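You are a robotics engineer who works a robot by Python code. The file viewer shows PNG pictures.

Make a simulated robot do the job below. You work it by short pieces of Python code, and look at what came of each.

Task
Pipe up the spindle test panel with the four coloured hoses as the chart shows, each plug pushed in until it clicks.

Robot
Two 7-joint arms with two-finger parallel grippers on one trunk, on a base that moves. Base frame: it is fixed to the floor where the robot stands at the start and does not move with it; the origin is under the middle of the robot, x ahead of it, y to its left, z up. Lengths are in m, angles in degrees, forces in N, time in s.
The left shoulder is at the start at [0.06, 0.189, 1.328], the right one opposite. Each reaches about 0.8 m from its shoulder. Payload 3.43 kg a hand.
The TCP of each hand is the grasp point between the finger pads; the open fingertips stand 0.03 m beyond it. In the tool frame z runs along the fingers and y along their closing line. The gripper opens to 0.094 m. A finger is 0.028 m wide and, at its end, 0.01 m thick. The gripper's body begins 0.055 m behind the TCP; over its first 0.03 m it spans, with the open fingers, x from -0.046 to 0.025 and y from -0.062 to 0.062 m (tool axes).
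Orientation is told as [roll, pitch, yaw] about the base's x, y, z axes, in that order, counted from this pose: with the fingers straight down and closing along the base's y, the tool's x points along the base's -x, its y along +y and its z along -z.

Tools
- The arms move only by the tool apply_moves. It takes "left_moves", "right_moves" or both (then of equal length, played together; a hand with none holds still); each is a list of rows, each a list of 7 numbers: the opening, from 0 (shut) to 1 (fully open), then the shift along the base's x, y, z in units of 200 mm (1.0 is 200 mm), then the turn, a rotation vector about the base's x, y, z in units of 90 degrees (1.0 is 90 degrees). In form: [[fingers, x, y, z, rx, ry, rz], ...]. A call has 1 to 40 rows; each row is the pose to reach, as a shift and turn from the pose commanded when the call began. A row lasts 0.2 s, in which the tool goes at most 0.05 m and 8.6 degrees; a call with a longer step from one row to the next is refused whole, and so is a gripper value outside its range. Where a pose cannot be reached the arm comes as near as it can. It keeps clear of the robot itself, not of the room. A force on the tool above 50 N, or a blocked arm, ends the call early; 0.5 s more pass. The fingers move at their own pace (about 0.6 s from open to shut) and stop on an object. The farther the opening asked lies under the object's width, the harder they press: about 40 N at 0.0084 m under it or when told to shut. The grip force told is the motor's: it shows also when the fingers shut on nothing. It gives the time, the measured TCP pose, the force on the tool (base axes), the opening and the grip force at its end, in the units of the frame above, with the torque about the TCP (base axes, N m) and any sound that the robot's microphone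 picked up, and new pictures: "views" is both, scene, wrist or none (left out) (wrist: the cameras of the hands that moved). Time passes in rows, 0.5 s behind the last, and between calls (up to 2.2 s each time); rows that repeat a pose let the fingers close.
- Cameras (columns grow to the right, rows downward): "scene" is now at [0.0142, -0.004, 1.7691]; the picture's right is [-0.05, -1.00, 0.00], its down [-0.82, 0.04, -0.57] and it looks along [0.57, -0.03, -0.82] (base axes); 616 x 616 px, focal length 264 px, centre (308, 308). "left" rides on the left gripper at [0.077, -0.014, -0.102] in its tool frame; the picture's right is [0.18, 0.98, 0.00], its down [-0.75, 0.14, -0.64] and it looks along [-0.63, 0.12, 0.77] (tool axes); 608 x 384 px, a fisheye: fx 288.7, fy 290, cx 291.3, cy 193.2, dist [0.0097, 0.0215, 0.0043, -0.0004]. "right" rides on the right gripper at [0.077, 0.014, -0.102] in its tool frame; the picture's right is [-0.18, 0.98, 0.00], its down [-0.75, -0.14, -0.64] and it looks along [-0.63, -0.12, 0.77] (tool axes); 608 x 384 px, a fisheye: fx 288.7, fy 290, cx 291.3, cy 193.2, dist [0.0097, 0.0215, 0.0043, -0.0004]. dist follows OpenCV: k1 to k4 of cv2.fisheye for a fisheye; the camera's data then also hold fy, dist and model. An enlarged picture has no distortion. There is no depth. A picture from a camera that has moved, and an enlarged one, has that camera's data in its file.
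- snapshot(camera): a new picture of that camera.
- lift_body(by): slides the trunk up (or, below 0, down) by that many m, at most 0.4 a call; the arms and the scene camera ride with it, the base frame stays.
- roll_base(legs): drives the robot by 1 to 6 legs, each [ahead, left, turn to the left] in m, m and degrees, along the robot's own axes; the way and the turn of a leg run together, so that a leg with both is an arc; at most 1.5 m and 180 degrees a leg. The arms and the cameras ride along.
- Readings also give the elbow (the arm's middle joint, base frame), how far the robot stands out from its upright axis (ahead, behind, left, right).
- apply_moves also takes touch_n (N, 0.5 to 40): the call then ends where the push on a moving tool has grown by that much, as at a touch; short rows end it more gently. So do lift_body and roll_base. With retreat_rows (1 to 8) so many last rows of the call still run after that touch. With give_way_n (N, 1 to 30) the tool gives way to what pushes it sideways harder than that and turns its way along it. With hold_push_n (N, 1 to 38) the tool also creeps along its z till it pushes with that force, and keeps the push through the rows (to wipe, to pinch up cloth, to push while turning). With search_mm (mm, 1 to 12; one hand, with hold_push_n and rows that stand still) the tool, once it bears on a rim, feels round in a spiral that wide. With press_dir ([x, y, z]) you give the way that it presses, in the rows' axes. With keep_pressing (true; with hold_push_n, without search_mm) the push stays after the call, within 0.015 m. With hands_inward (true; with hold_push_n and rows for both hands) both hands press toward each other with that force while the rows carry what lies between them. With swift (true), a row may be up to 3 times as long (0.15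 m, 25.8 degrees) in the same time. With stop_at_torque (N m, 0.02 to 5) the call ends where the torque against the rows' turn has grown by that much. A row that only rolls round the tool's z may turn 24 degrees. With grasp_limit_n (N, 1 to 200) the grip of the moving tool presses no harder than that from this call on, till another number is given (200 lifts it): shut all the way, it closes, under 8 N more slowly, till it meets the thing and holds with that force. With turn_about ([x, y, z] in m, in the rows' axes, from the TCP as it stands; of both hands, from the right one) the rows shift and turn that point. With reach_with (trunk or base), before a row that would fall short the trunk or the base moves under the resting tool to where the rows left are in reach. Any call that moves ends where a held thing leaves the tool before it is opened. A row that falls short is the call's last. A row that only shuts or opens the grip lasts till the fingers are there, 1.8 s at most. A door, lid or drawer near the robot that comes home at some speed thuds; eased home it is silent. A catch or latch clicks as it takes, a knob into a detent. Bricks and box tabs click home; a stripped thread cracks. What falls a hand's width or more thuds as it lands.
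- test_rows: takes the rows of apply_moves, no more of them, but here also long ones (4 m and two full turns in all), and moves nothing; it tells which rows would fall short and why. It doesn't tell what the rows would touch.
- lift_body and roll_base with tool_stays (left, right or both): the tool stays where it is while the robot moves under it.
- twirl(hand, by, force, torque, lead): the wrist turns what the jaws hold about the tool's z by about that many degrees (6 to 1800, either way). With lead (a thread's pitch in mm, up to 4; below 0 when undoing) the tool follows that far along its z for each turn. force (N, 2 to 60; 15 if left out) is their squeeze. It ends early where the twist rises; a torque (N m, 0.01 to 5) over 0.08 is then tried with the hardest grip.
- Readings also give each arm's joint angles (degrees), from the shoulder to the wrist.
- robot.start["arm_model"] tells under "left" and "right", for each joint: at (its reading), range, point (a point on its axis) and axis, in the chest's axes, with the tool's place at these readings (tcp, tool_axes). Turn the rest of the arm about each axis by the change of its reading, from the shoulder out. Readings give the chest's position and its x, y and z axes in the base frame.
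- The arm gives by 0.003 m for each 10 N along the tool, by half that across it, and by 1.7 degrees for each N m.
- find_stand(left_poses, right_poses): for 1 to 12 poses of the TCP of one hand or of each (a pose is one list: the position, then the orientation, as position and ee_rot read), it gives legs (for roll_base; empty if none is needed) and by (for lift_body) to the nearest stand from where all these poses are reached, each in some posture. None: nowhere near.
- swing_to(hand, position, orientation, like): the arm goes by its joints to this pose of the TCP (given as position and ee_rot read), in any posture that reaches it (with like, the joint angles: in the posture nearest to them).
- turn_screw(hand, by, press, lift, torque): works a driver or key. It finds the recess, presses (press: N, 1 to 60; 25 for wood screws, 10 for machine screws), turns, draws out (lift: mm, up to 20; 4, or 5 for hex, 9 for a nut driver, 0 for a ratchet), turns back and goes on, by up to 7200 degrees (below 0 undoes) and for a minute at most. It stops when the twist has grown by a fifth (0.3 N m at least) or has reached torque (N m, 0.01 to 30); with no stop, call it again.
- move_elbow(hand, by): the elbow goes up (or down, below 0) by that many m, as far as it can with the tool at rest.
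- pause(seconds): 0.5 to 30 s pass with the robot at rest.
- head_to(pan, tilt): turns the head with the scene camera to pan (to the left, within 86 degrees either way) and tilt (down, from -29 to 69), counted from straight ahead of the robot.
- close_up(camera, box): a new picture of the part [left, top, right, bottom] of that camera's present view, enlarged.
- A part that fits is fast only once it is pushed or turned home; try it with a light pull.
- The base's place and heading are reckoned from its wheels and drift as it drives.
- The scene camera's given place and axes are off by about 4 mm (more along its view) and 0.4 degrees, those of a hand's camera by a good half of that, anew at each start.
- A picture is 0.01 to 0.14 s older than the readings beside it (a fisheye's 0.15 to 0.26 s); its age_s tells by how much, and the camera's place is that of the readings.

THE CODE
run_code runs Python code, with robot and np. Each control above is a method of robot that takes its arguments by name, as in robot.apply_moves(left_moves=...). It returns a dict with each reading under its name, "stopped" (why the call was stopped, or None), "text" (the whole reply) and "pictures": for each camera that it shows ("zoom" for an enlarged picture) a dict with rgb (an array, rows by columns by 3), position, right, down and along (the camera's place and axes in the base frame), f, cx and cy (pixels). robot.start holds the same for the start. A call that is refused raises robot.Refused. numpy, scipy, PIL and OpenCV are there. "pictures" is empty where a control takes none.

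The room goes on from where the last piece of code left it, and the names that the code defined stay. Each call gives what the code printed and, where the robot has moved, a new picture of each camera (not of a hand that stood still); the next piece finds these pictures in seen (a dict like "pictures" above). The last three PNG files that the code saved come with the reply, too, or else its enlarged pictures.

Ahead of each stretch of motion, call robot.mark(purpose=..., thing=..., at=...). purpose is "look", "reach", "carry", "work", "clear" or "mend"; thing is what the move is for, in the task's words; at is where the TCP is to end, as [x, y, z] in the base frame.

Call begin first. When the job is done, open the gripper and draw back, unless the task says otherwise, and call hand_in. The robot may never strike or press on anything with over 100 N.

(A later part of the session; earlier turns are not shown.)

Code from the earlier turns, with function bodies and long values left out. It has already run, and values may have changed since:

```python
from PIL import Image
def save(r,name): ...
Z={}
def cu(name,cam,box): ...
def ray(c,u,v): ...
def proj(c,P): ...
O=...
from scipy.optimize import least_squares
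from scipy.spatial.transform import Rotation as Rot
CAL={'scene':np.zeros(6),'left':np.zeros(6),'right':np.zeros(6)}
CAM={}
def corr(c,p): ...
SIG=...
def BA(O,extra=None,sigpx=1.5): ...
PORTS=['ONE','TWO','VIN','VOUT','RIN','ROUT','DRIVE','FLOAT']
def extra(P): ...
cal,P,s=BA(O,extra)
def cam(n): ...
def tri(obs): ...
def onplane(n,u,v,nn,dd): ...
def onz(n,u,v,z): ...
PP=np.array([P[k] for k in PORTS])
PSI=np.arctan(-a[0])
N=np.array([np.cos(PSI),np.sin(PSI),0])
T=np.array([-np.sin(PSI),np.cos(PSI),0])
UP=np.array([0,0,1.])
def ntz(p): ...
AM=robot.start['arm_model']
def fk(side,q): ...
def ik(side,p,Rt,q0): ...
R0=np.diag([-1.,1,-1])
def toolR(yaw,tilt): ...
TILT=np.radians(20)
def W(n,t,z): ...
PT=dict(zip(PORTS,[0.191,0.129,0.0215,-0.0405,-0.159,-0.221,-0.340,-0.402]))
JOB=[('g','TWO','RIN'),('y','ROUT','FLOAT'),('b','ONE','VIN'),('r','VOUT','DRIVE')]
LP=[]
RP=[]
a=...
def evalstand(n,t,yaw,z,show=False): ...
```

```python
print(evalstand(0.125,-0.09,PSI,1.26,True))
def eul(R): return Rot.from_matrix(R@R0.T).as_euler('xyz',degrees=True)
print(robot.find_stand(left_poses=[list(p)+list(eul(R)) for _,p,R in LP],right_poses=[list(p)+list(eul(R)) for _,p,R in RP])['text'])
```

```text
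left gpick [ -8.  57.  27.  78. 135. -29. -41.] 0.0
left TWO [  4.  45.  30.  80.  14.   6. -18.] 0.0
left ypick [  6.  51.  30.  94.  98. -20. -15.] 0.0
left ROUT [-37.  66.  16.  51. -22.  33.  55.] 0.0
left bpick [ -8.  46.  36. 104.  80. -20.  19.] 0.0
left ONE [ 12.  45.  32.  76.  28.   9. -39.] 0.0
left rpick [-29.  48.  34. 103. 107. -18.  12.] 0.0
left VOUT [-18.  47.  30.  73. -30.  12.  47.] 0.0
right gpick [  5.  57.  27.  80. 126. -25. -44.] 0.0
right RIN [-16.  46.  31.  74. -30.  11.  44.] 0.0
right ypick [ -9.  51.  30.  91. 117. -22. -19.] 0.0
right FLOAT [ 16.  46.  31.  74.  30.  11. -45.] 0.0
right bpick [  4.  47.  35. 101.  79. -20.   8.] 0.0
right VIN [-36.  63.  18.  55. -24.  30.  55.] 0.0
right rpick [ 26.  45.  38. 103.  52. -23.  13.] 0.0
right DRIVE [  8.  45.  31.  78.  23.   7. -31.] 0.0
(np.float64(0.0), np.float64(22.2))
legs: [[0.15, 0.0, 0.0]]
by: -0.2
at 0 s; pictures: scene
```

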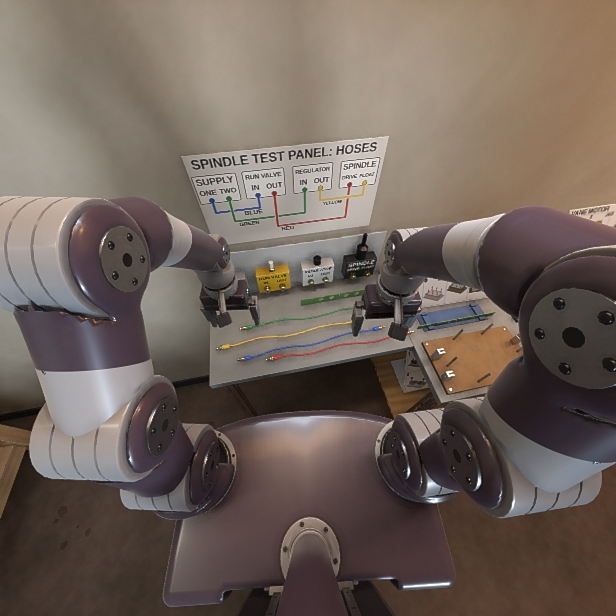

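```python
def ik2(side,p,Rt,q0):
    rg=np.array(AM[side]['range'],float).copy();rg[5,0]=0;q0=np.array(q0,float)
    def f(q):
        a,R,_=fk(side,q)
        return np.concatenate([(a-p)*1000,Rot.from_matrix(R@Rt.T).as_rotvec()*300,(q-rg.mean(1))/(rg[:,1]-rg[:,0])*0.3*np.array([1,1,1,1,1,.3,1])])
    s=least_squares(f,np.clip(q0,rg[:,0]+2.1,rg[:,1]-2.1),bounds=(rg[:,0]+2,rg[:,1]-2))
    return s.x,np.linalg.norm(s.fun[:6])
def evalstand2(n,t,yaw,z):
    Rb=Rot.from_euler('z',yaw).as_matrix();c=W(n,t,z)
    for side,L in (('left',LP),('right',RP)):
        for name,p,R in L:
            q0=np.array(AM[side]['at'],float)
            if 'pick' in name: q0[4]=-30;q0[6]=120
            q,e=ik2(side,Rb.T@(p-c),Rb.T@R,q0)
            print(side,name,q.round(0),round(e,1))
for n,z in ((0.125,1.20),(0.125,1.13)):
    print(n,z);evalstand2(n,-0.09,PSI,z)
```

```text
0.125 1.2
left gpick [ -8.  43.  35.  78. -38.  33. 132.] 0.0
left TWO [  4.  35.  32.  82.   7.  12. -10.] 0.0
left ypick [  6.  30.  48.  88. -60.  23. 141.] 0.0
left ROUT [-37.  57.  19.  52. -20.  37.  52.] 0.0
left bpick [ -8.  20.  57.  97. -67.  22. 164.] 0.0
left ONE [ 12.  36.  32.  79.  17.  15. -28.] 0.0
left rpick [-29.  26.  50.  98. -49.  24. 166.] 0.0
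left VOUT [-18.  38.  31.  76. -21.  18.  37.] 0.0
right gpick [  5.  41.  37.  78. -44.  29. 125.] 0.0
right RIN [-16.  37.  31.  77. -19.  16.  34.] 0.0
right ypick [ -9.  33.  43.  88. -48.  27. 145.] 0.0
right FLOAT [ 16.  37.  31.  77.  20.  17. -34.] 0.0
right bpick [  4.  23.  55.  93. -70.  21. 154.] 0.0
right VIN [-36.  53.  22.  56. -21.  34.  51.] 0.0
right rpick [ 26.  16.  65.  91. -90.  18. 153.] 0.0
right DRIVE [  8.  35.  32.  81.  13.  13. -20.] 0.0
0.125 1.13
left gpick [ -8.  32.  33.  83. -33.  39. 125.] 0.0
left TWO [ 4. 26. 30. 84.  4. 21. -8.] 0.0
left ypick [  6.  20.  41.  97. -48.  27. 128.] 0.0
left ROUT [-37.  49.  18.  54. -17.  44.  48.] 0.0
left bpick [ -8.  11.  47. 108. -52.  25. 148.] 0.0
left ONE [ 12.  27.  29.  82.  11.  23. -22.] 0.0
left rpick [-29.  15.  42. 108. -38.  29. 154.] 0.0
left VOUT [-18.  30.  28.  78. -14.  25.  30.] 0.0
right gpick [  5.  31.  34.  84. -37.  34. 117.] 0.0
right RIN [-16.  29.  29.  80. -13.  24.  27.] 0.0
right ypick [ -9.  23.  39.  96. -39.  32. 135.] 0.0
right FLOAT [ 16.  29.  29.  80.  13.  24. -28.] 0.0
right bpick [  4.  13.  46. 104. -55.  25. 138.] 0.0
right VIN [-35.  46.  20.  58. -18.  41.  47.] 0.0
right rpick [ 26.   7.  54. 103. -69.  19. 131.] 0.0
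right DRIVE [  8.  26.  30.  83.   8.  22. -15.] 0.0
at 0 s; pictures: none, as the robot has not moved
```

```python
robot.mark(purpose='reach',thing='green hose, both plugs',at=[float(v) for v in LP[0][1]])
r=robot.roll_base(legs=[[0.133,-0.077,8.75]])
print(r['text'])
r=robot.lift_body(by=-0.19)
print(r['text'])
LAST=r
```

```text
time_s: 1.9
left_position: [0.4936, 0.1517, 1.2265]
left_ee_rot: [0.0, 0.2, 8.6]
left_ft_force: [0.0, 0.0, -0.5]
left_ft_torque: [-0.02, 0.03, 0.04]
left_opening: 0.0941
left_finger_force: 0.0
left_joint angles: [-4.8, 8.3, 15.8, 115.5, 0.0, 40.4, 4.7]
left_elbow: [0.2872, 0.1373, 1.6181]
right_position: [0.4694, -0.1888, 1.2839]
right_ee_rot: [0.0, 0.2, 8.8]
right_ft_force: [-0.4, 0.8, 0.2]
right_ft_torque: [0.01, 0.05, -0.01]
right_opening: 0.0942
right_finger_force: 0.0
right_joint angles: [-4.3, -6.6, 8.0, 130.1, 0.0, 48.6, 4.3]
right_elbow: [0.2462, -0.2382, 1.6445]
trunk travel left (down, up): [-0.9, 0.09]
robot x, y, heading: [0.1377, -0.0646, 8.8]
stands out: [0.429, 0.244, 0.265, 0.26]
chest position: [0.1427, -0.0682, 1.3283]
chest axes: [[0.9886, 0.1504, -0.0024], [-0.1504, 0.9886, 0.0005], [0.0025, -0.0002, 1.0]]
head pan, tilt: [-3.1, 55.0]
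time_s: 4.8
left_position: [0.4917, 0.1509, 1.0377]
left_ee_rot: [0.0, 0.0, 8.7]
left_ft_force: [-0.6, 0.9, -0.6]
left_ft_torque: [0.01, -0.01, -0.02]
left_opening: 0.0941
left_finger_force: 0.1
left_joint angles: [-4.7, 8.3, 15.6, 115.6, 0.0, 40.5, 4.7]
left_elbow: [0.288, 0.1391, 1.4278]
right_position: [0.4676, -0.1885, 1.0952]
right_ee_rot: [0.0, 0.0, 8.6]
right_ft_force: [-0.1, 0.2, -0.3]
right_ft_torque: [-0.03, -0.03, 0.0]
right_opening: 0.0942
right_finger_force: 0.1
right_joint angles: [-4.3, -6.7, 8.3, 129.9, 0.0, 48.5, 4.3]
right_elbow: [0.2461, -0.2397, 1.4538]
trunk travel left (down, up): [-0.71, 0.28]
robot x, y, heading: [0.1375, -0.0645, 8.8]
stands out: [0.427, 0.244, 0.265, 0.26]
chest position: [0.1402, -0.0665, 1.1383]
chest axes: [[0.9886, 0.1504, -0.0008], [-0.1504, 0.9886, 0.0], [0.0008, 0.0001, 1.0]]
head pan, tilt: [-3.1, 55.0]
at 5 s; pictures: scene, right, left
```

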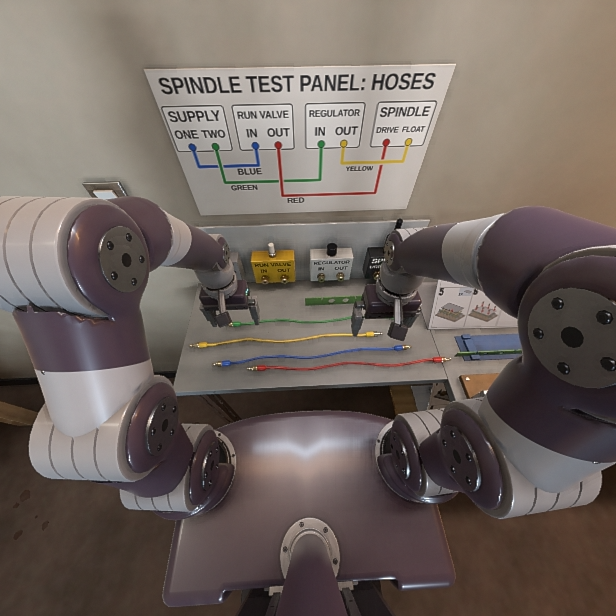

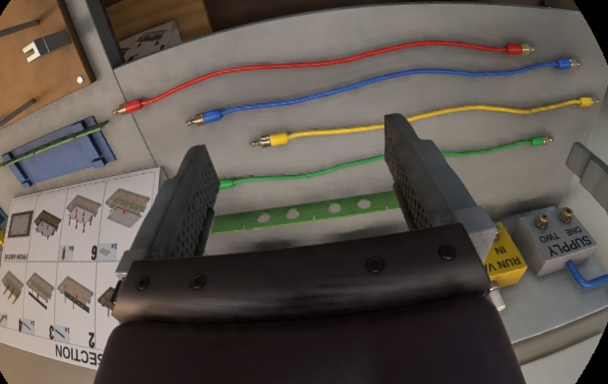

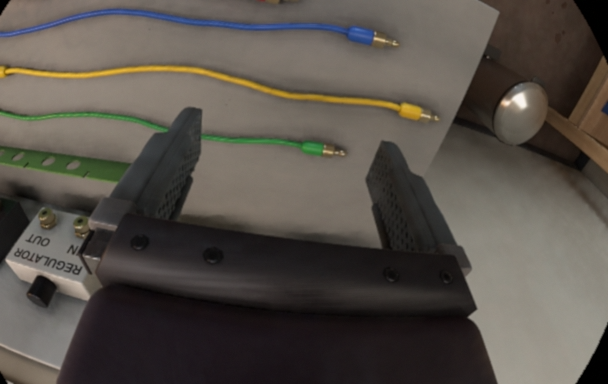

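```python
def cu(name,camn,box,show=True):
    r=robot.close_up(camera=camn,box=[int(round(b)) for b in box]); Z[name]=r['pictures']['zoom']; CAM[name]=camn
    if show: Image.fromarray(Z[name]['rgb']).save(name+'.png')
def ovl(name,pts,out=None):
    im=Z[name]['rgb'].copy();c=cam(name);res={}
    for k,p in pts.items():
        u,v=proj(c,p)
        if 0<=u<im.shape[1] and 0<=v<im.shape[0]: res[k]=(round(float(u),1),round(float(v),1))
    print(name,res)
cu('s10','scene',[180,285,290,395]);cu('s11','scene',[350,290,460,400]);cu('s12','scene',[250,230,360,340])
for n in ('s10','s11','s12'): ovl(n,P)
```

```text
s10 {'gL': (243.6, 222.1), 'yL': (53.3, 340.3), 'bL': (177.8, 445.0), 'rL': (376.1, 468.8), 'gLb': (336.7, 219.5), 'yLb': (152.0, 334.4), 'bLb': (281.7, 436.4), 'rLb': (480.1, 463.0)}
s11 {'gR': (318.5, 148.1), 'yR': (180.3, 241.7), 'bR': (341.6, 316.6), 'gRb': (226.7, 152.2), 'yRb': (84.8, 248.7), 'bRb': (242.2, 326.1), 'strip_tr': (313.7, 18.8), 'strip_br': (295.1, 60.0), 'h3': (81.1, 51.2), 'h4': (158.6, 47.5), 'n2': (32.2, 31.1), 'rR': (563.6, 386.4)}
s12 {'VIN': (80.9, 292.4), 'VOUT': (191.2, 287.6), 'RIN': (397.6, 280.8), 'ROUT': (505.2, 276.0), 'h1': (454.7, 396.6), 'h2': (532.7, 392.5), 'n1': (402.0, 376.0), 'n2': (592.2, 367.1), 'strip_bl': (306.9, 422.5)}
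at 5 s; pictures: s10.png, s11.png, s12.png
```

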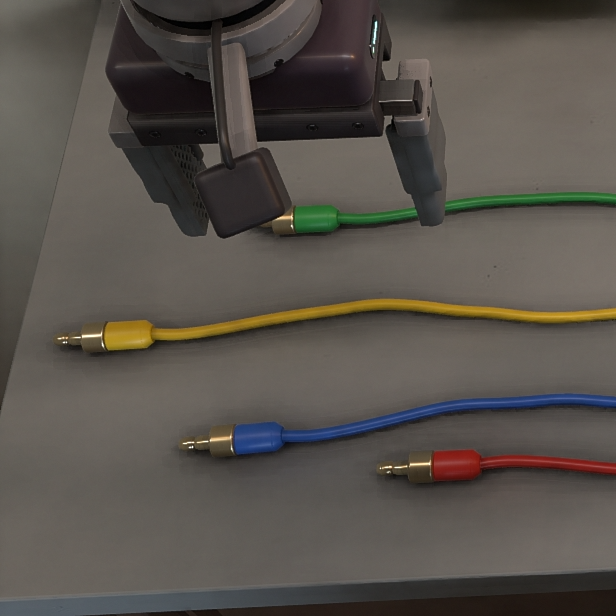

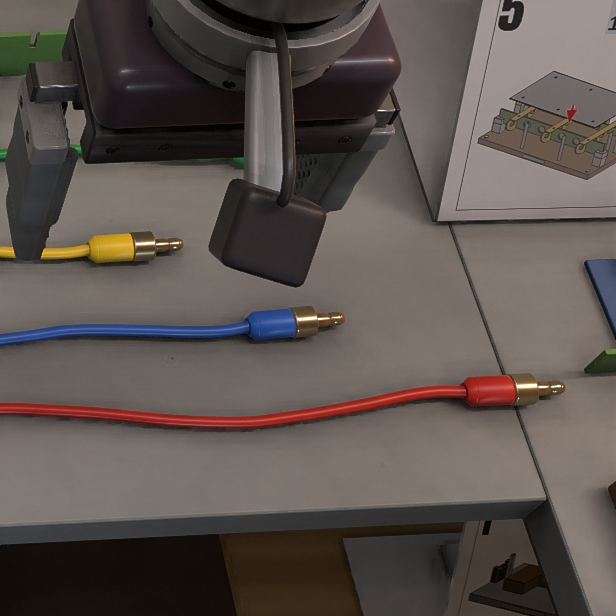

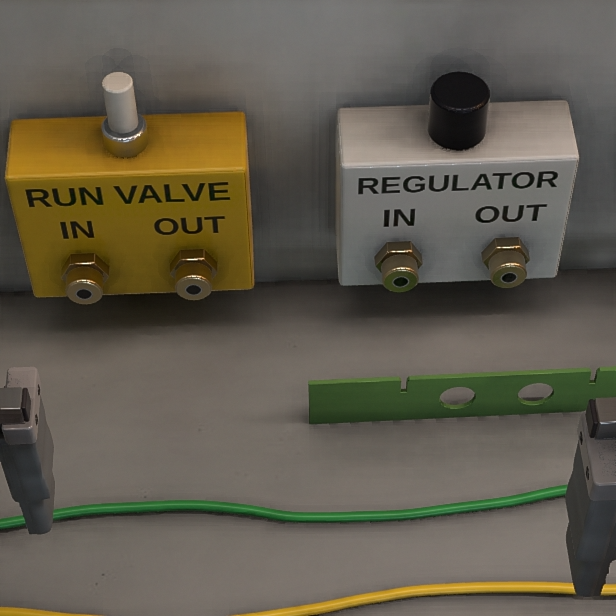

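```python
cu('l10','left',[290,15,450,175]);cu('l11','left',[0,135,130,265]);cu('r12','right',[490,30,608,240])
for n in ('l10','l11','r12'): ovl(n,P)
```

```text
l10 {'gL': (180.9, 549.0), 'yL': (498.0, 424.1), 'bL': (378.4, 172.2), 'rL': (43.9, 10.2), 'gLb': (48.8, 524.6), 'yLb': (356.3, 399.1), 'bLb': (201.8, 139.8)}
l11 {'RIN': (442.0, 362.8), 'ROUT': (289.0, 345.2), 'h1': (412.1, 204.1), 'h2': (303.3, 189.4), 'h3': (142.5, 167.4), 'h4': (22.5, 150.9), 'n1': (458.3, 242.8), 'n2': (178.1, 205.5)}
r12 {'ONE': (410.2, 564.7), 'TWO': (362.1, 569.6), 'VIN': (282.5, 579.1), 'VOUT': (238.6, 584.1), 'RIN': (160.0, 591.9), 'ROUT': (121.3, 596.4), 'DRIVE': (51.0, 604.0), 'gL': (381.3, 478.5), 'yL': (504.5, 412.0), 'bL': (473.0, 362.0), 'rL': (373.7, 363.3), 'gLb': (340.1, 484.1), 'yLb': (452.3, 421.4), 'bLb': (415.1, 374.9), 'rLb': (319.5, 374.3), 'yR': (30.4, 499.8), 'gRb': (17.1, 532.9), 'yRb': (65.1, 493.1), 'bRb': (4.7, 469.5), 'h1': (132.5, 552.1), 'h2': (105.2, 555.9), 'h3': (68.5, 561.0), 'h4': (42.9, 564.5), 'n1': (154.9, 558.5), 'n2': (87.5, 567.5), 'strip_bl': (182.2, 537.6)}
at 5 s; pictures: l10.png, l11.png, r12.png
```

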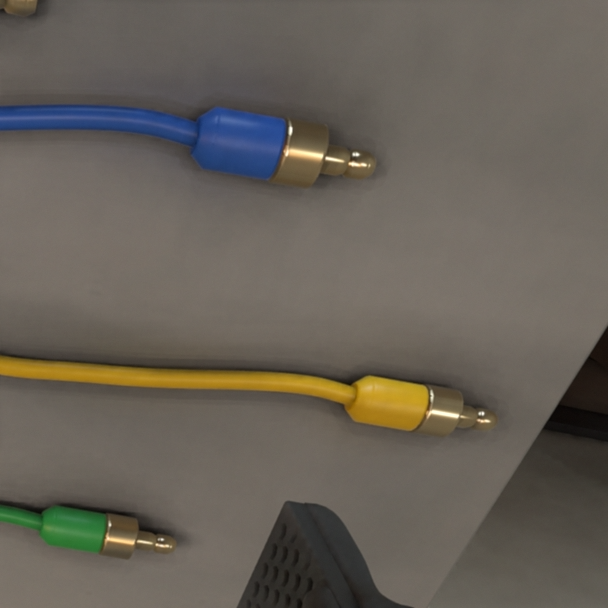

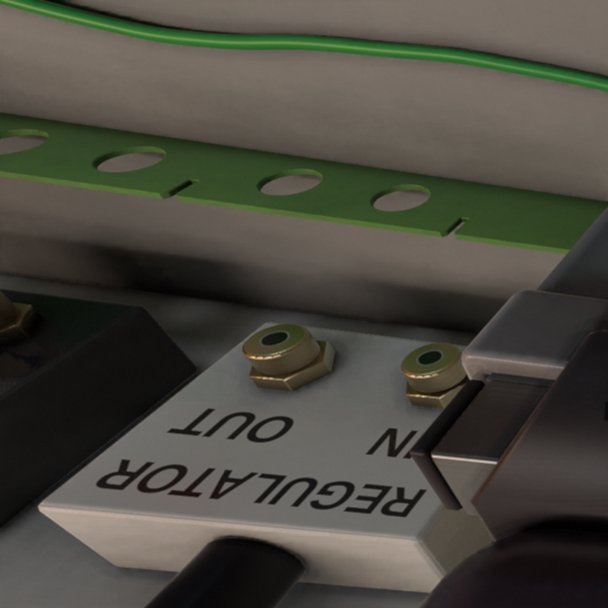

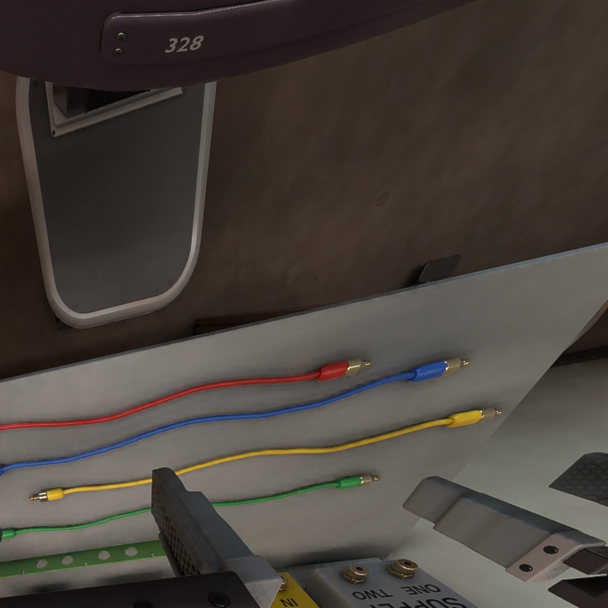

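```python
cu('r10','right',[100,60,300,230]);cu('r11','right',[240,150,400,260])
for n in ('r10','r11'): ovl(n,P)
```

```text
r10 {'gR': (366.7, 442.3), 'yR': (487.6, 337.9), 'bR': (316.9, 277.5), 'gRb': (450.6, 429.7), 'yRb': (583.5, 319.3), 'bRb': (416.2, 254.1), 'strip_tr': (387.0, 558.5), 'strip_br': (399.1, 514.0), 'h3': (593.1, 507.6), 'h4': (522.2, 517.3), 'rR': (78.1, 228.3)}
r11 {'RIN': (578.1, 463.7), 'ROUT': (418.8, 482.0), 'DRIVE': (129.5, 513.3), 'yR': (44.7, 84.4), 'yRb': (187.3, 56.8), 'h1': (464.8, 299.7), 'h2': (352.5, 315.4), 'h3': (201.4, 336.5), 'h4': (96.2, 351.0), 'n1': (557.2, 326.2), 'n2': (279.5, 363.3)}
at 5 s; pictures: r10.png, r11.png
```

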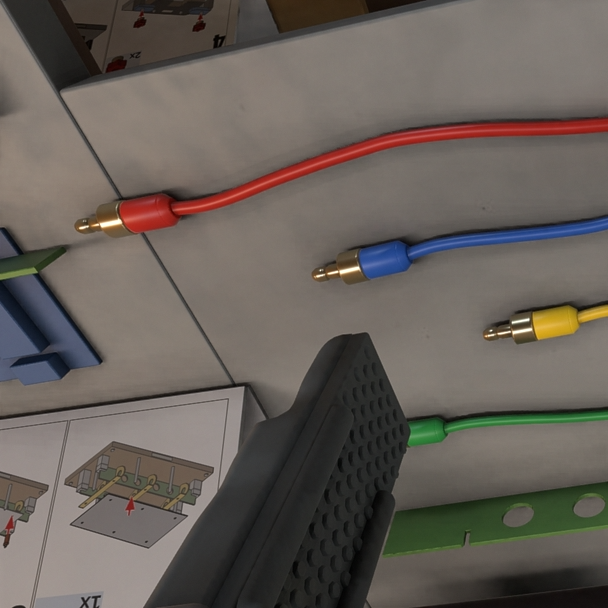

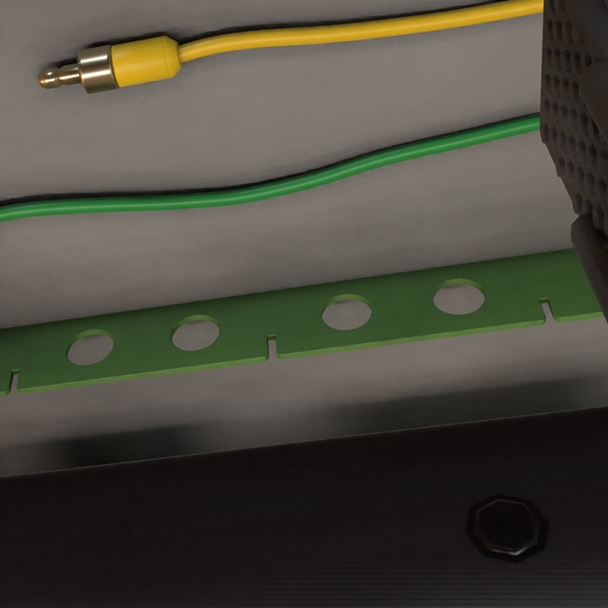

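```python
def add(k,*obs): O.setdefault(k,[]).extend(obs)
add('yL',('s10',56,341),('l10',496,421),('r12',502,412)); add('yLb',('s10',153,334),('l10',352,394),('r12',449,421))
add('bL',('s10',179,445),('l10',376,165),('r12',470,362)); add('bLb',('s10',283,436),('l10',197,134),('r12',412,375))
add('rL',('s10',377,469),('r12',371,363)); add('rLb',('s10',481,463),('r12',316,374))
add('gL',('l10',176,544),('r12',380,478)); add('gLb',('s10',339,219),('l10',42,521),('r12',338,485))
add('yR',('s11',184,243),('r10',484,335),('r11',38,81)); add('yRb',('s11',88,250),('r10',579,317),('r11',180,53))
add('bR',('s11',346,318),('r10',312,275)); add('bRb',('s11',247,327),('r10',409,252))
add('rR',('s11',566,387),('r10',75,227)); add('rRb',('s11',464,392),('r10',175,208))
add('gRb',('r10',446,427))
add('VIN',('s12',84,293)); add('VOUT',('s12',194,289)); add('RIN',('s12',401,282),('l11',429,357)); add('ROUT',('s12',508,277),('l11',274,339))
add('ONE',('r12',407,563)); add('TWO',('r12',359,569))
add('h1',('s12',458,398),('l11',401,198),('r11',459,297)); add('h2',('s12',536,394),('l11',291,182),('r11',347,312))
add('h3',('l11',129,159),('r11',196,333),('r10',589,505)); add('h4',('r11',91,348),('r10',518,516)); add('strip_bl',('s12',310,424))
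OLD=set(['s1','s2','s3','s4','s5','l1','l2','l3','r1','r2','r3','r4','r5','r6'])
def shot(n): return (CAM[n],)+tuple(np.round(Z[n]['position'],4))+tuple(np.round(Z[n]['along'],4))
DR=np.zeros(3);SH={}
def camx(n,cal,dr,sh):
    c=corr(Z[n],cal[CAM[n]]+sh.get(shot(n),0))
    if n in OLD:
        Rz=Rot.from_euler('z',dr[2]).as_matrix()
        c['position']=Rz@c['position']+[dr[0],dr[1],0]
        for k in ('right','down','along'): c[k]=Rz@c[k]
    return c
def cam(n): return camx(n,CAL,DR,SH)
SSH=np.array([np.radians(.06)]*3+[.0004]*3)
def BA2(extra=None,sigpx=1.5):
    global DR
    keys=[k for k in O if len(O[k])>=2]; P0=[P[k] if k in P else tri(O[k])[0] for k in keys]
    cams=['scene','left','right'];names=sorted(set(o[0] for k in keys for o in O[k]));shots=sorted(set(shot(n) for n in names))
    i0=21+6*len(shots)
    by={n:[(i,u,v) for i,k in enumerate(keys) for m,u,v in O[k] if m==n] for n in names}
    by={n:(np.array([a[0] for a in v]),np.array([a[1:] for a in v],float)) for n,v in by.items()}
    def un(x): return {c:x[6*i:6*i+6] for i,c in enumerate(cams)},x[18:21],{s:x[21+6*i:27+6*i] for i,s in enumerate(shots)},x[i0:].reshape(-1,3)
    def f(x):
        cal,dr,sh,PA=un(x)
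        r=[cal[c]/SIG[c] for c in cams]+[dr/[.005,.005,.01]]+[sh[s]/SSH for s in shots]
        for n in names:
            c=camx(n,cal,dr,sh);idx,uv=by[n];d=PA[idx]-c['position'];zz=d@c['along']
            r.append((np.c_[c['cx']+c['f']*(d@c['right'])/zz,c['cy']+c['f']*(d@c['down'])/zz]-uv).ravel()/sigpx)
        if extra: r.append(np.array(extra(dict(zip(keys,PA)))))
        return np.concatenate(r)
    x0=np.concatenate([CAL[c] for c in cams]+[DR]+[SH.get(s,np.zeros(6)) for s in shots]+P0)
    s=least_squares(f,x0,x_scale=0.001,loss='soft_l1',max_nfev=25)
    cal,dr,sh,PA=un(s.x);CAL.update(cal);DR=dr;SH.update(sh);P.update(dict(zip(keys,PA)))
    print('cost',round(s.cost,1),{c:(np.degrees(v[:3]).round(2),(v[3:]*1000).round(1)) for c,v in cal.items()},dr)
def extra(P):
    pl=[k for k in P if k[0] in 'gybr' and k[1] in 'LR']
    z=np.array([P[k][2] for k in pl]); r=list((z-z.mean())/0.0007)
    for a,b in zip(PORTS[::2],PORTS[1::2]): r.append((P[a][2]-P[b][2])/0.0002); r.append((np.linalg.norm(P[a]-P[b])-np.linalg.norm(P['RIN']-P['ROUT']))/0.0002)
    PP=np.array([P[k] for k in PORTS]);a=np.polyfit(PP[:,1],PP[:,0],1);r+=list((np.polyval(a,PP[:,1])-PP[:,0])/0.0003)
    return r
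import time;t0=time.time()
BA2(extra);print(time.time()-t0)
PP=np.array([P[k] for k in PORTS]);a=np.polyfit(PP[:,1],PP[:,0],1); PSI=np.arctan(-a[0]); print('yaw',np.degrees(PSI))
N=np.array([np.cos(PSI),np.sin(PSI),0]);T=np.array([-np.sin(PSI),np.cos(PSI),0])
for k in P: print(k,ntz(P[k]),max(np.abs(proj(cam(n),P[k])-[u,v]).max() for n,u,v in O[k]).round(1))
```

```text
cost 23.8 {'scene': (array([ 0.11, -0.35,  0.08]), array([-1. ,  0.5,  5.8])), 'left': (array([-0.04,  0.06, -0.15]), array([0.3, 2. , 1. ])), 'right': (array([ 0.11, -0.28, -0.01]), array([-1.5, -1. , -1.8]))} [-0.0011 -0.0005 -0.0027]
13.597887754440308
yaw 8.568223715046704
ONE [0.7    0.1928 0.9345] 1.3
TWO [0.6999 0.1306 0.9344] 1.0
VIN [0.7    0.0232 0.9349] 1.2
VOUT [ 0.7    -0.039   0.9349] 1.9
RIN [ 0.6999 -0.1574  0.9333] 0.9
ROUT [ 0.7    -0.2196  0.9333] 1.1
DRIVE [ 0.7    -0.3381  0.9328] 2.6
FLOAT [ 0.7    -0.4004  0.9328] 2.6
gL [0.5915 0.1574 0.8655] 1.3
yL [0.5229 0.2495 0.8656] 0.9
bL [0.4593 0.1738 0.8655] 0.9
rL [0.4411 0.0714 0.8653] 0.6
gLb [0.591  0.1051 0.8655] 1.5
yLb [0.5237 0.1973 0.8653] 0.9
bLb [0.4615 0.1212 0.8654] 1.4
rLb [0.4413 0.0189 0.8654] 1.0
gR [ 0.5902 -0.427   0.8654] 0.4
yR [ 0.5338 -0.3348  0.8655] 0.9
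bR [ 0.484  -0.4107  0.8655] 0.7
gRb [ 0.5902 -0.3739  0.8653] 1.1
yRb [ 0.5323 -0.2819  0.8653] 1.1
bRb [ 0.4816 -0.3575  0.8653] 1.0
strip_tr [ 0.6587 -0.433   0.8976] 0.4
strip_br [ 0.6584 -0.4336  0.8579] 0.2
corner [0.3874 0.2731 0.8575] 0.9
h1 [ 0.6565 -0.1893  0.8781] 0.4
h2 [ 0.6568 -0.2354  0.8779] 0.4
h3 [ 0.6567 -0.2994  0.8783] 2.0
h4 [ 0.6572 -0.3454  0.8785] 0.8
n1 [ 0.6582 -0.1576  0.8981] 0.7
n2 [ 0.6574 -0.2677  0.8994] 0.5
strip_bl [ 0.6561 -0.1022  0.8591] 0.5
rR [ 0.439  -0.5131  0.8657] 1.7
rRb [ 0.4397 -0.4601  0.8654] 0.4
at 5 s; pictures: none, as the robot has not moved
```

```python
from scipy.spatial.transform import Slerp
from scipy.interpolate import CubicSpline, PchipInterpolator
def pose(side,r=None):
    r=r or LAST
    return np.array(r[side+'_position'],float),Rot.from_euler('xyz',r[side+'_ee_rot'],degrees=True).as_matrix()@R0
def ease(s): # gentle ends, nearly even middle
    return 0.45*s+0.55*(3*s*s-2*s**3)
def bez(pts,s):
    pts=[np.array(p,float) for p in pts]
    while len(pts)>1: pts=[(1-s)*a+s*b for a,b in zip(pts[:-1],pts[1:])]
    return pts[0]
def yt(R):
    yaw=np.arctan2(-R[0,1],R[1,1]); z=Rot.from_euler('z',-yaw).as_matrix()@R[:,2]
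    return yaw,np.arctan2(z[0],-z[2])
def rowsof(side,poses,ops):
    p0,Ra=pose(side)
    return [[float(o)]+list(map(float,(p-p0)/0.2))+list(map(float,Rot.from_matrix(R@Ra.T).as_rotvec()/(np.pi/2))) for (p,R),o in zip(poses,ops)]
def steps(rows):
    a=np.array([[0]*7]+rows,float);dp=np.linalg.norm(np.diff(a[:,1:4],axis=0),axis=1)*0.2
    Rr=Rot.from_rotvec(a[:,4:]*np.pi/2);dr=np.degrees((Rr[1:]*Rr[:-1].inv()).magnitude())
    return round(dp.max(),4),round(dr.max(),1)
def path(side,ctrl,R1,n,o0,o1,rs=(0,1),osp=(0,0.7),start=None):
    p0,Ra=start or pose(side);sl=Slerp([0,1],Rot.from_matrix([Ra,R1]));poses=[];ops=[]
    for i in range(1,n+1):
        u=i/n;s=ease(u)
        poses.append((bez([p0]+list(ctrl),s),sl(ease(np.clip((u-rs[0])/(rs[1]-rs[0]),0,1))).as_matrix()))
        ops.append(o0+(o1-o0)*np.clip((u-osp[0])/(osp[1]-osp[0]),0,1))
    return poses,ops
def brief(r):
    for s in ('left','right'):
        p,R=pose(s,r);print(s,'ntz',ntz(p),'rot',r[s+'_ee_rot'],'F',ntz(np.array(r[s+'_ft_force'])).round(1),'tq',r[s+'_ft_torque'],'op',r[s+'_opening'],r[s+'_finger_force'],'q',r[s+'_joint angles'])
    print('t',r['time_s'],'stopped',r['stopped'],{k:v for k,v in r.items() if not k.startswith(('left_','right_')) and k not in ('text','pictures','stopped','time_s','chest axes','stands out','head pan, tilt','trunk travel left (down, up)')})
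def go(L=None,R=None,**kw):
    global LAST
    if L is not None: kw['left_moves']=L
    if R is not None: kw['right_moves']=R
    LAST=robot.apply_moves(**kw);brief(LAST);return LAST
BACK=0.0424;HI=0.0265
def grasp(k):
    d=P[k]-P[k+'b'];d[2]=0;d/=np.linalg.norm(d)
    return np.array([P[k][0],P[k][1],0.8654])-d*BACK+UP*HI,toolR(np.arctan2(d[1],d[0]),TILT)
gl=grasp('gL');gr=grasp('gR')
OP=0.43
Lr=rowsof('left',*path('left',[gl[0]+UP*0.11,gl[0]+UP*0.045],gl[1],15,1,OP))
Rr=rowsof('right',*path('right',[gr[0]+UP*0.14-N*0.02,gr[0]+UP*0.045],gr[1],15,1,OP))
print(steps(Lr),steps(Rr))
print(robot.test_rows(left_moves=Lr,right_moves=Rr)['text'])
```

```text
(np.float64(0.0123), np.float64(7.7)) (np.float64(0.0244), np.float64(7.8))
every row is in reach
at 5 s; pictures: scene
```

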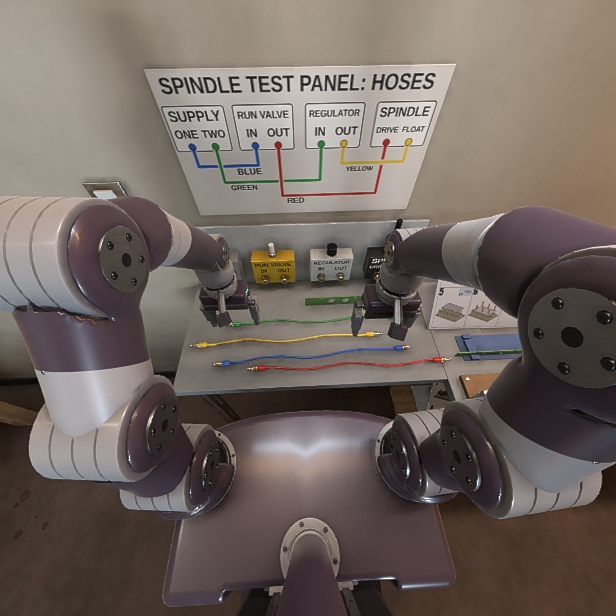

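```python
robot.mark(purpose='reach',thing='green hose, both plugs',at=[float(v) for v in gl[0]])
go(Lr,Rr)
def around(name,camn,p,half,show=True):
    c=corr(robot.snapshot(camera=camn)['pictures'][camn],CAL[camn]);u,v=proj(c,p);h,w=c['rgb'].shape[:2]
    u=np.clip(u,half,w-half);v=np.clip(v,half,h-half)
    cu(name,camn,[u-half,v-half,u+half,v+half],show)
around('l20','left',(P['gL']+P['gLb'])/2,70);around('r20','right',(P['gR']+P['gRb'])/2,70)
ovl('l20',P);ovl('r20',P)
```

```text
left ntz [0.5897 0.1146 0.937 ] rot [0.1, -20.1, 97.6] F [0.1 0.8 0.1] tq [0.0, 0.01, 0.01] op 0.04 0.0 q [-8.3, 28.3, 28.1, 90.4, -31.9, 40.2, 123.3]
right ntz [ 0.5899 -0.3837  0.9372] rot [-0.1, -19.9, -81.1] F [-0.8  0.  -0.2] tq [-0.01, 0.0, 0.01] op 0.041 0.0 q [5.6, 32.3, 19.8, 96.7, -36.6, 34.7, 115.2]
t 8.9 stopped None {"left joints allow a turn about the tool's z of": [290.0, -50.0], "right joints allow a turn about the tool's z of": [60.0, -290.0], 'robot x, y, heading': [0.1375, -0.0645, 8.8], 'chest position': [0.1402, -0.0673, 1.1395]}
l20 {'gL': (281.0, 446.3), 'gLb': (334.6, 190.6)}
r20 {'gR': (324.7, 444.2), 'gRb': (269.6, 193.2)}
at 9 s; pictures: scene, right, left, l20.png, r20.png
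```

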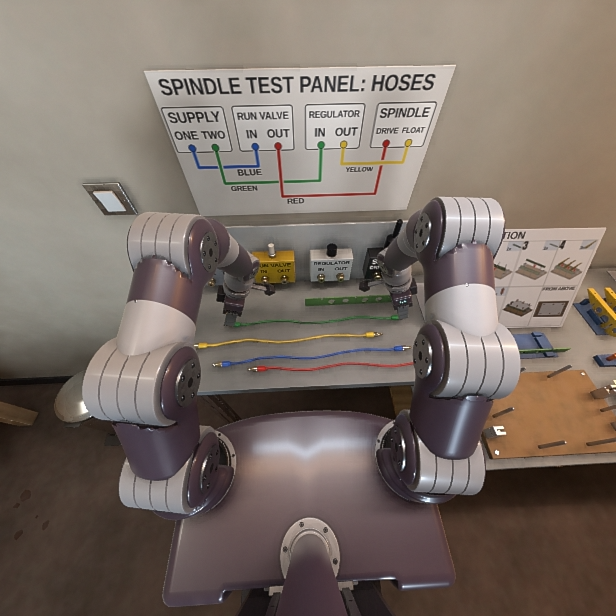

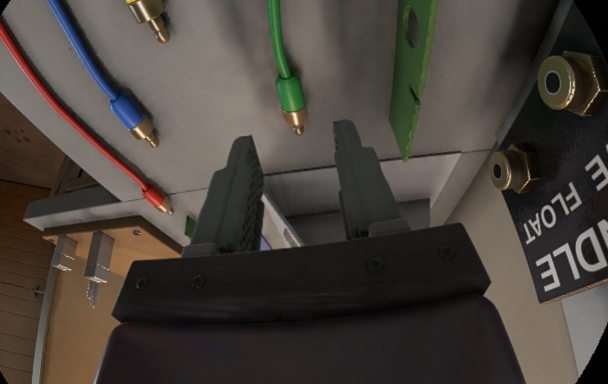

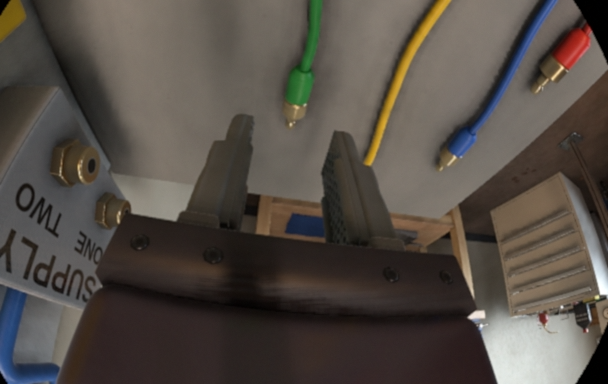

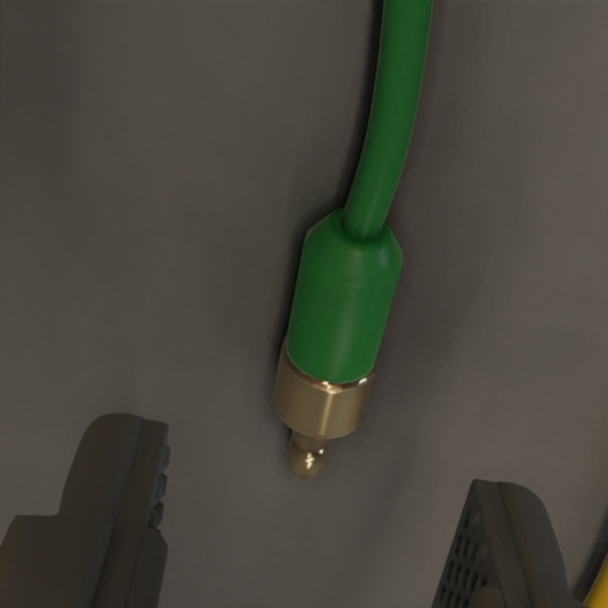

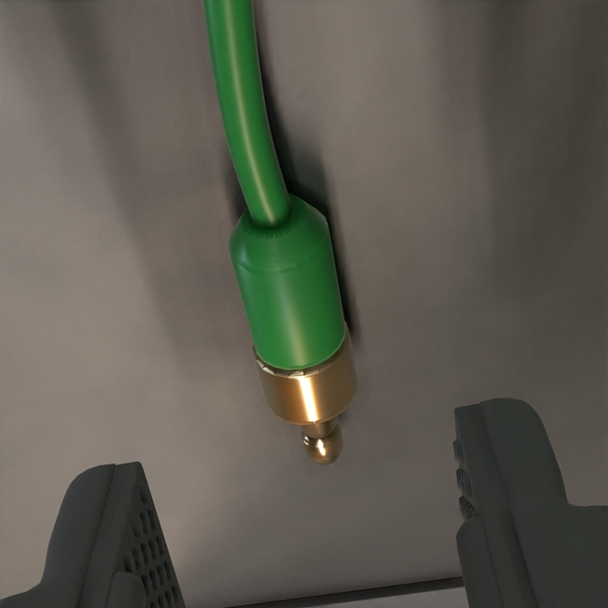

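```python
cu('l21','left',[40,125,145,240]);cu('l22','left',[425,20,600,185]);cu('l23','left',[200,95,385,250])
for n in ('l21','l22'): ovl(n,P)
```

```text
l21 {'ONE': (492.5, 418.1), 'TWO': (297.3, 214.7)}
l22 {'bL': (146.1, 586.0), 'rL': (311.0, 470.3), 'yLb': (57.1, 590.8), 'bLb': (194.9, 537.2), 'rLb': (487.1, 324.3)}
at 9 s; pictures: l21.png, l22.png, l23.png
```

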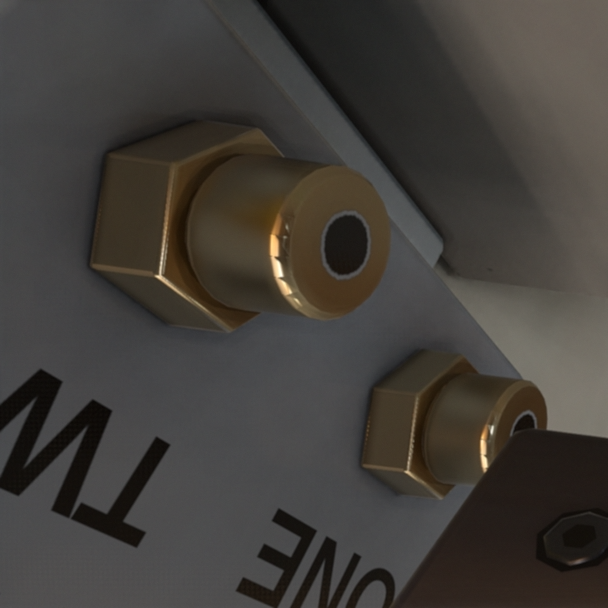

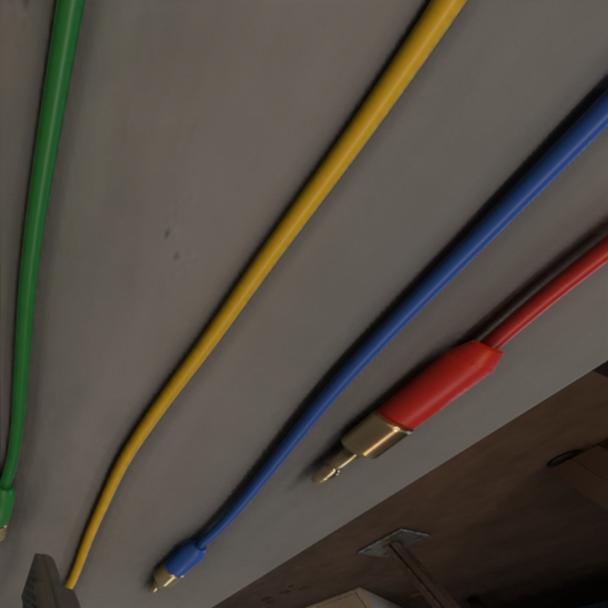

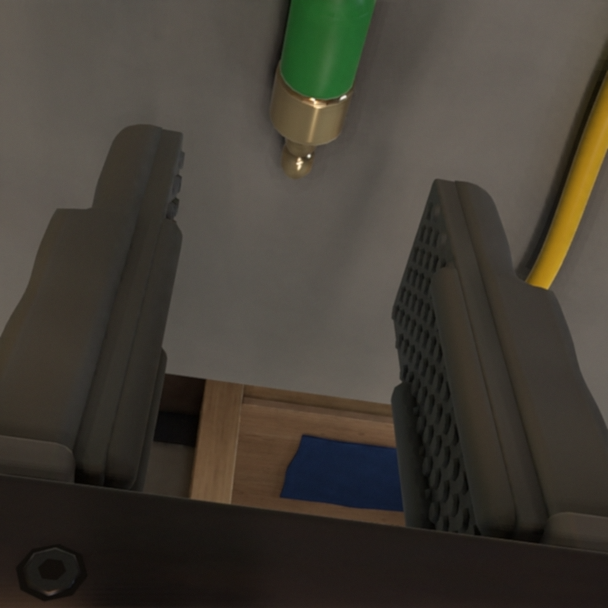

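```python
cu('r21','right',[475,40,608,200]);cu('r22','right',[90,0,260,225]);cu('r23','right',[200,95,385,250])
for n in ('r21','r22'): ovl(n,P)
```

```text
r21 {'DRIVE': (372.0, 437.1), 'FLOAT': (249.4, 566.1), 'gR': (18.7, 536.2), 'gRb': (4.6, 472.1), 'strip_tr': (126.8, 561.8), 'strip_br': (111.3, 519.1), 'h3': (187.3, 225.1), 'h4': (148.5, 402.3)}
r22 {'yR': (329.9, 177.8), 'bR': (329.2, 427.9), 'gRb': (602.7, 278.9), 'bRb': (204.7, 302.9), 'rR': (368.1, 571.0), 'rRb': (303.8, 517.5)}
at 9 s; pictures: r21.png, r22.png, r23.png
```

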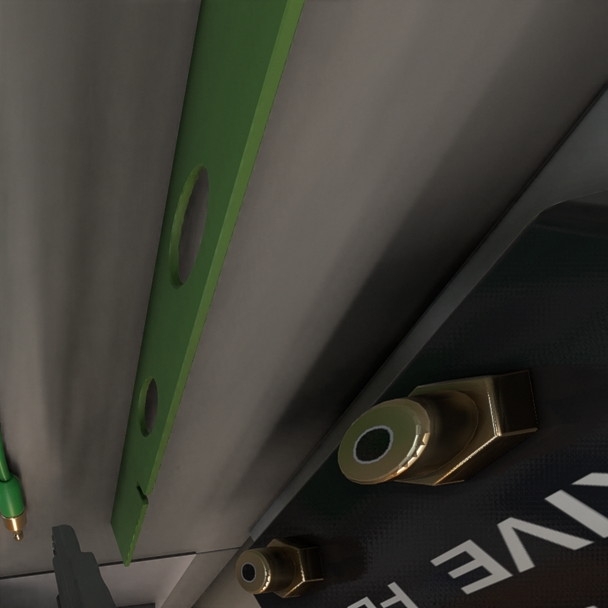

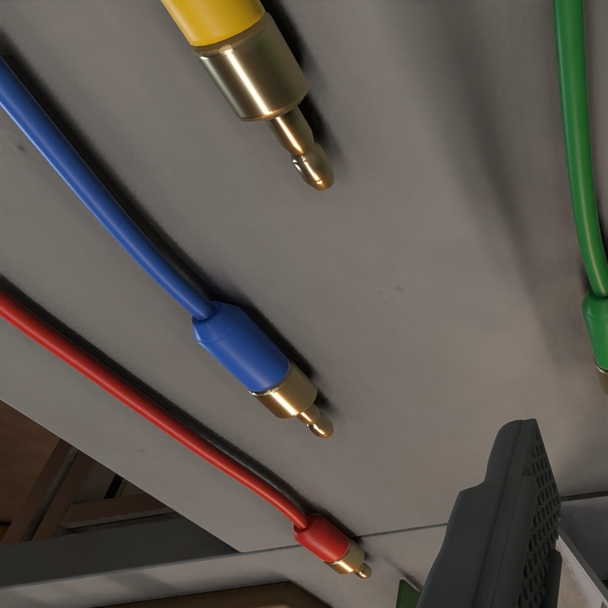

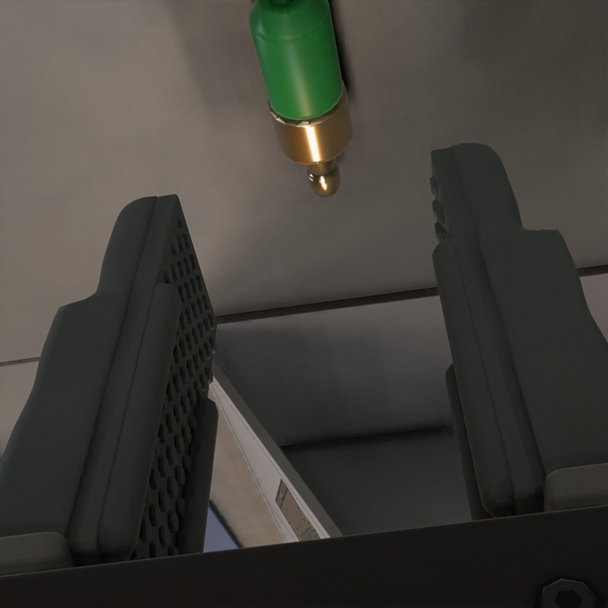

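```python
add('gL',('l20',305,463)); add('gLb',('l20',366,223)); add('gR',('r20',325,451)); add('gRb',('r20',272,212))
add('TWO',('l21',346,245)); add('rL',('l22',316,480)); add('rLb',('l22',490,346)); add('bL',('l22',153,589)); add('bLb',('l22',200,543))
add('DRIVE',('r21',373,445)); add('FLOAT',('r21',248,572))
add('yR',('r22',325,184)); add('bR',('r22',327,432)); add('bRb',('r22',206,313)); add('rR',('r22',367,574)); add('rRb',('r22',303,522))
TOOL={}
def intool(n,side,r=None):
    p,R=pose(side,r);c=dict(Z[n]);c['position']=R.T@(c['position']-p)
    for k in ('right','down','along'): c[k]=R.T@c[k]
    return c
CL=intool('l23','left');CR=intool('r23','right')
for c in (CL,CR): print(c['position'],c['right'],c['down'],c['along'])
FOB=[(CL,'left',-1,0.040,182,132),(CL,'left',1,0.040,435,180),(CR,'right',-1,0.041,177,194),(CR,'right',1,0.041,431,151)]
for c,s,sg,op,u,v in FOB:
    o,d=ray(corr(c,CAL[s]),u,v);print(s,o+d*(0.03-o[2])/d[2])
def BA2(extra=None,sigpx=1.5):
    global DR,FC
    keys=[k for k in O if len(O[k])>=2]; P0=[P[k] if k in P else tri(O[k])[0] for k in keys]
    cams=['scene','left','right'];names=sorted(set(o[0] for k in keys for o in O[k]));shots=sorted(set(shot(n) for n in names))
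    i0=24+6*len(shots)
    by={n:[(i,u,v) for i,k in enumerate(keys) for m,u,v in O[k] if m==n] for n in names}
    by={n:(np.array([a[0] for a in v]),np.array([a[1:] for a in v],float)) for n,v in by.items()}
    def un(x): return {c:x[6*i:6*i+6] for i,c in enumerate(cams)},x[18:21],{s:x[24+6*i:30+6*i] for i,s in enumerate(shots)},x[i0:].reshape(-1,3)
    cache={}
    def f(x):
        cal,dr,sh,PA=un(x);fc=x[21:24]
        r=[cal[c]/SIG[c] for c in cams]+[dr/[.005,.005,.01]]+[sh[s]/SSH for s in shots]+[(fc-[0.012,0,0.03])/[.004,.001,.001]]
        for c,s,sg,op,u,v in FOB: r.append((proj(corr(c,cal[s]),[fc[0],sg*(op/2+fc[1]),fc[2]])-[u,v])/3)
        for n in names:
            key=(n,cal[CAM[n]].tobytes(),dr.tobytes(),sh[SN[n]].tobytes())
            if key not in cache: cache[key]=camx(n,cal,dr,sh)
            c=cache[key];idx,uv=by[n];d=PA[idx]-c['position'];zz=d@c['along']
            sg=np.sqrt(sigpx**2+(0.0004*c['f']/zz)**2)[:,None]
            r.append(((np.c_[c['cx']+c['f']*(d@c['right'])/zz,c['cy']+c['f']*(d@c['down'])/zz]-uv)/sg).ravel())
        if extra: r.append(np.array(extra(dict(zip(keys,PA)))))
        return np.concatenate(r)
    SN={n:shot(n) for n in names}
    x0=np.concatenate([CAL[c] for c in cams]+[DR,FC]+[SH.get(s,np.zeros(6)) for s in shots]+P0)
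    s=least_squares(f,x0,x_scale=0.001,loss='soft_l1',max_nfev=20)
    cal,dr,sh,PA=un(s.x);CAL.update(cal);DR=dr;FC=s.x[21:24];SH.update(sh);P.update(dict(zip(keys,PA)))
    print('cost',round(s.cost,1),{c:(np.degrees(v[:3]).round(2),(v[3:]*1000).round(1)) for c,v in cal.items()},dr,FC)
    print({k[0]+str(i):(np.degrees(v[:3]).round(2).tolist(),(v[3:]*1000).round(1).tolist()) for i,(k,v) in enumerate(sh.items())})
FC=np.array([0.012,0,0.03])
BA2(extra)
def report():
    global PSI,N,T
    PP=np.array([P[k] for k in PORTS]);a=np.polyfit(PP[:,1],PP[:,0],1); PSI=np.arctan(-a[0]); print('yaw',np.degrees(PSI))
    N=np.array([np.cos(PSI),np.sin(PSI),0]);T=np.array([-np.sin(PSI),np.cos(PSI),0])
    for k in P:
        if k in PORTS or k[1] in 'LR': print(k,ntz(P[k]),max(np.abs(proj(cam(n),P[k])-[u,v]).max() for n,u,v in O[k]).round(1))
report();brief(LAST)
```

```text
[ 0.0753 -0.0133 -0.1017] [0.1859 0.9826 0.0006] [-0.7525  0.1427 -0.6429] [-0.6318  0.1191  0.7659]
[ 0.0763  0.0139 -0.1008] [-0.1861  0.9825 -0.001 ] [-0.753  -0.1432 -0.6422] [-0.6311 -0.1188  0.7666]
left [ 0.0099 -0.0196  0.03  ]
left [0.0094 0.0223 0.03  ]
right [ 0.0128 -0.021   0.03  ]
right [0.0126 0.0212 0.03  ]
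cost 32.9 {'scene': (array([ 0.07, -0.38, -0.16]), array([-0.6,  1. ,  5.5])), 'left': (array([-0.12,  0.2 , -0.35]), array([-0.7, -0.3, -2.1])), 'right': (array([ 0.13, -0.18, -0.23]), array([-1.9, -0.9, -3.1]))} [-0.0005 -0.0016 -0.0021] [0.0128 0.0009 0.0299]
{'left0': ([0.02, -0.01, 0.03], [-0.0, -0.1, -0.1]), 'left1': ([-0.03, 0.02, -0.05], [0.1, 0.3, 0.2]), 'left2': ([-0.01, -0.0, -0.0], [-0.1, 0.1, -0.1]), 'right3': ([0.01, -0.02, -0.03], [0.0, -0.1, 0.2]), 'right4': ([0.01, 0.0, 0.01], [-0.1, 0.0, -0.6]), 'right5': ([0.01, -0.01, 0.0], [-0.1, -0.2, 0.1]), 'scene6': ([0.01, -0.03, 0.0], [-0.1, -0.0, 0.1]), 'scene7': ([-0.01, 0.02, -0.01], [0.1, 0.1, -0.1])}
yaw 8.77501807812647
ONE [0.6964 0.1896 0.9365] 1.1
TWO [0.6963 0.1276 0.9365] 1.0
VIN [0.6963 0.0206 0.9371] 1.0
VOUT [ 0.6963 -0.0414  0.9371] 1.9
RIN [ 0.6962 -0.1593  0.9358] 1.2
ROUT [ 0.6963 -0.2213  0.9358] 1.2
DRIVE [ 0.6964 -0.339   0.9363] 2.9
FLOAT [ 0.6963 -0.401   0.9363] 2.5
gL [0.5884 0.154  0.8673] 2.9
yL [0.5197 0.2458 0.8677] 1.2
bL [0.4564 0.1702 0.8677] 2.1
rL [0.4384 0.0684 0.8675] 0.7
gLb [0.5877 0.102  0.8678] 1.4
yLb [0.5206 0.1939 0.8675] 0.8
bLb [0.4587 0.1179 0.8676] 1.5
rLb [0.4386 0.0164 0.8678] 2.7
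gR [ 0.5883 -0.4282  0.8674] 1.1
yR [ 0.5311 -0.3361  0.8679] 1.1
bR [ 0.4817 -0.4121  0.8678] 0.8
gRb [ 0.5883 -0.3763  0.8675] 1.8
yRb [ 0.5298 -0.2836  0.8676] 0.8
bRb [ 0.4795 -0.3596  0.8676] 2.4
rR [ 0.4369 -0.5144  0.868 ] 1.6
rRb [ 0.4376 -0.4615  0.8678] 0.6
left ntz [0.5901 0.1125 0.937 ] rot [0.1, -20.1, 97.6] F [0.1 0.8 0.1] tq [0.0, 0.01, 0.01] op 0.04 0.0 q [-8.3, 28.3, 28.1, 90.4, -31.9, 40.2, 123.3]
right ntz [ 0.5885 -0.3858  0.9372] rot [-0.1, -19.9, -81.1] F [-0.8  0.  -0.2] tq [-0.01, 0.0, 0.01] op 0.041 0.0 q [5.6, 32.3, 19.8, 96.7, -36.6, 34.7, 115.2]
t 8.9 stopped None {"left joints allow a turn about the tool's z of": [290.0, -50.0], "right joints allow a turn about the tool's z of": [60.0, -290.0], 'robot x, y, heading': [0.1375, -0.0645, 8.8], 'chest position': [0.1402, -0.0673, 1.1395]}
at 9 s; pictures: none, as the robot has not moved
```

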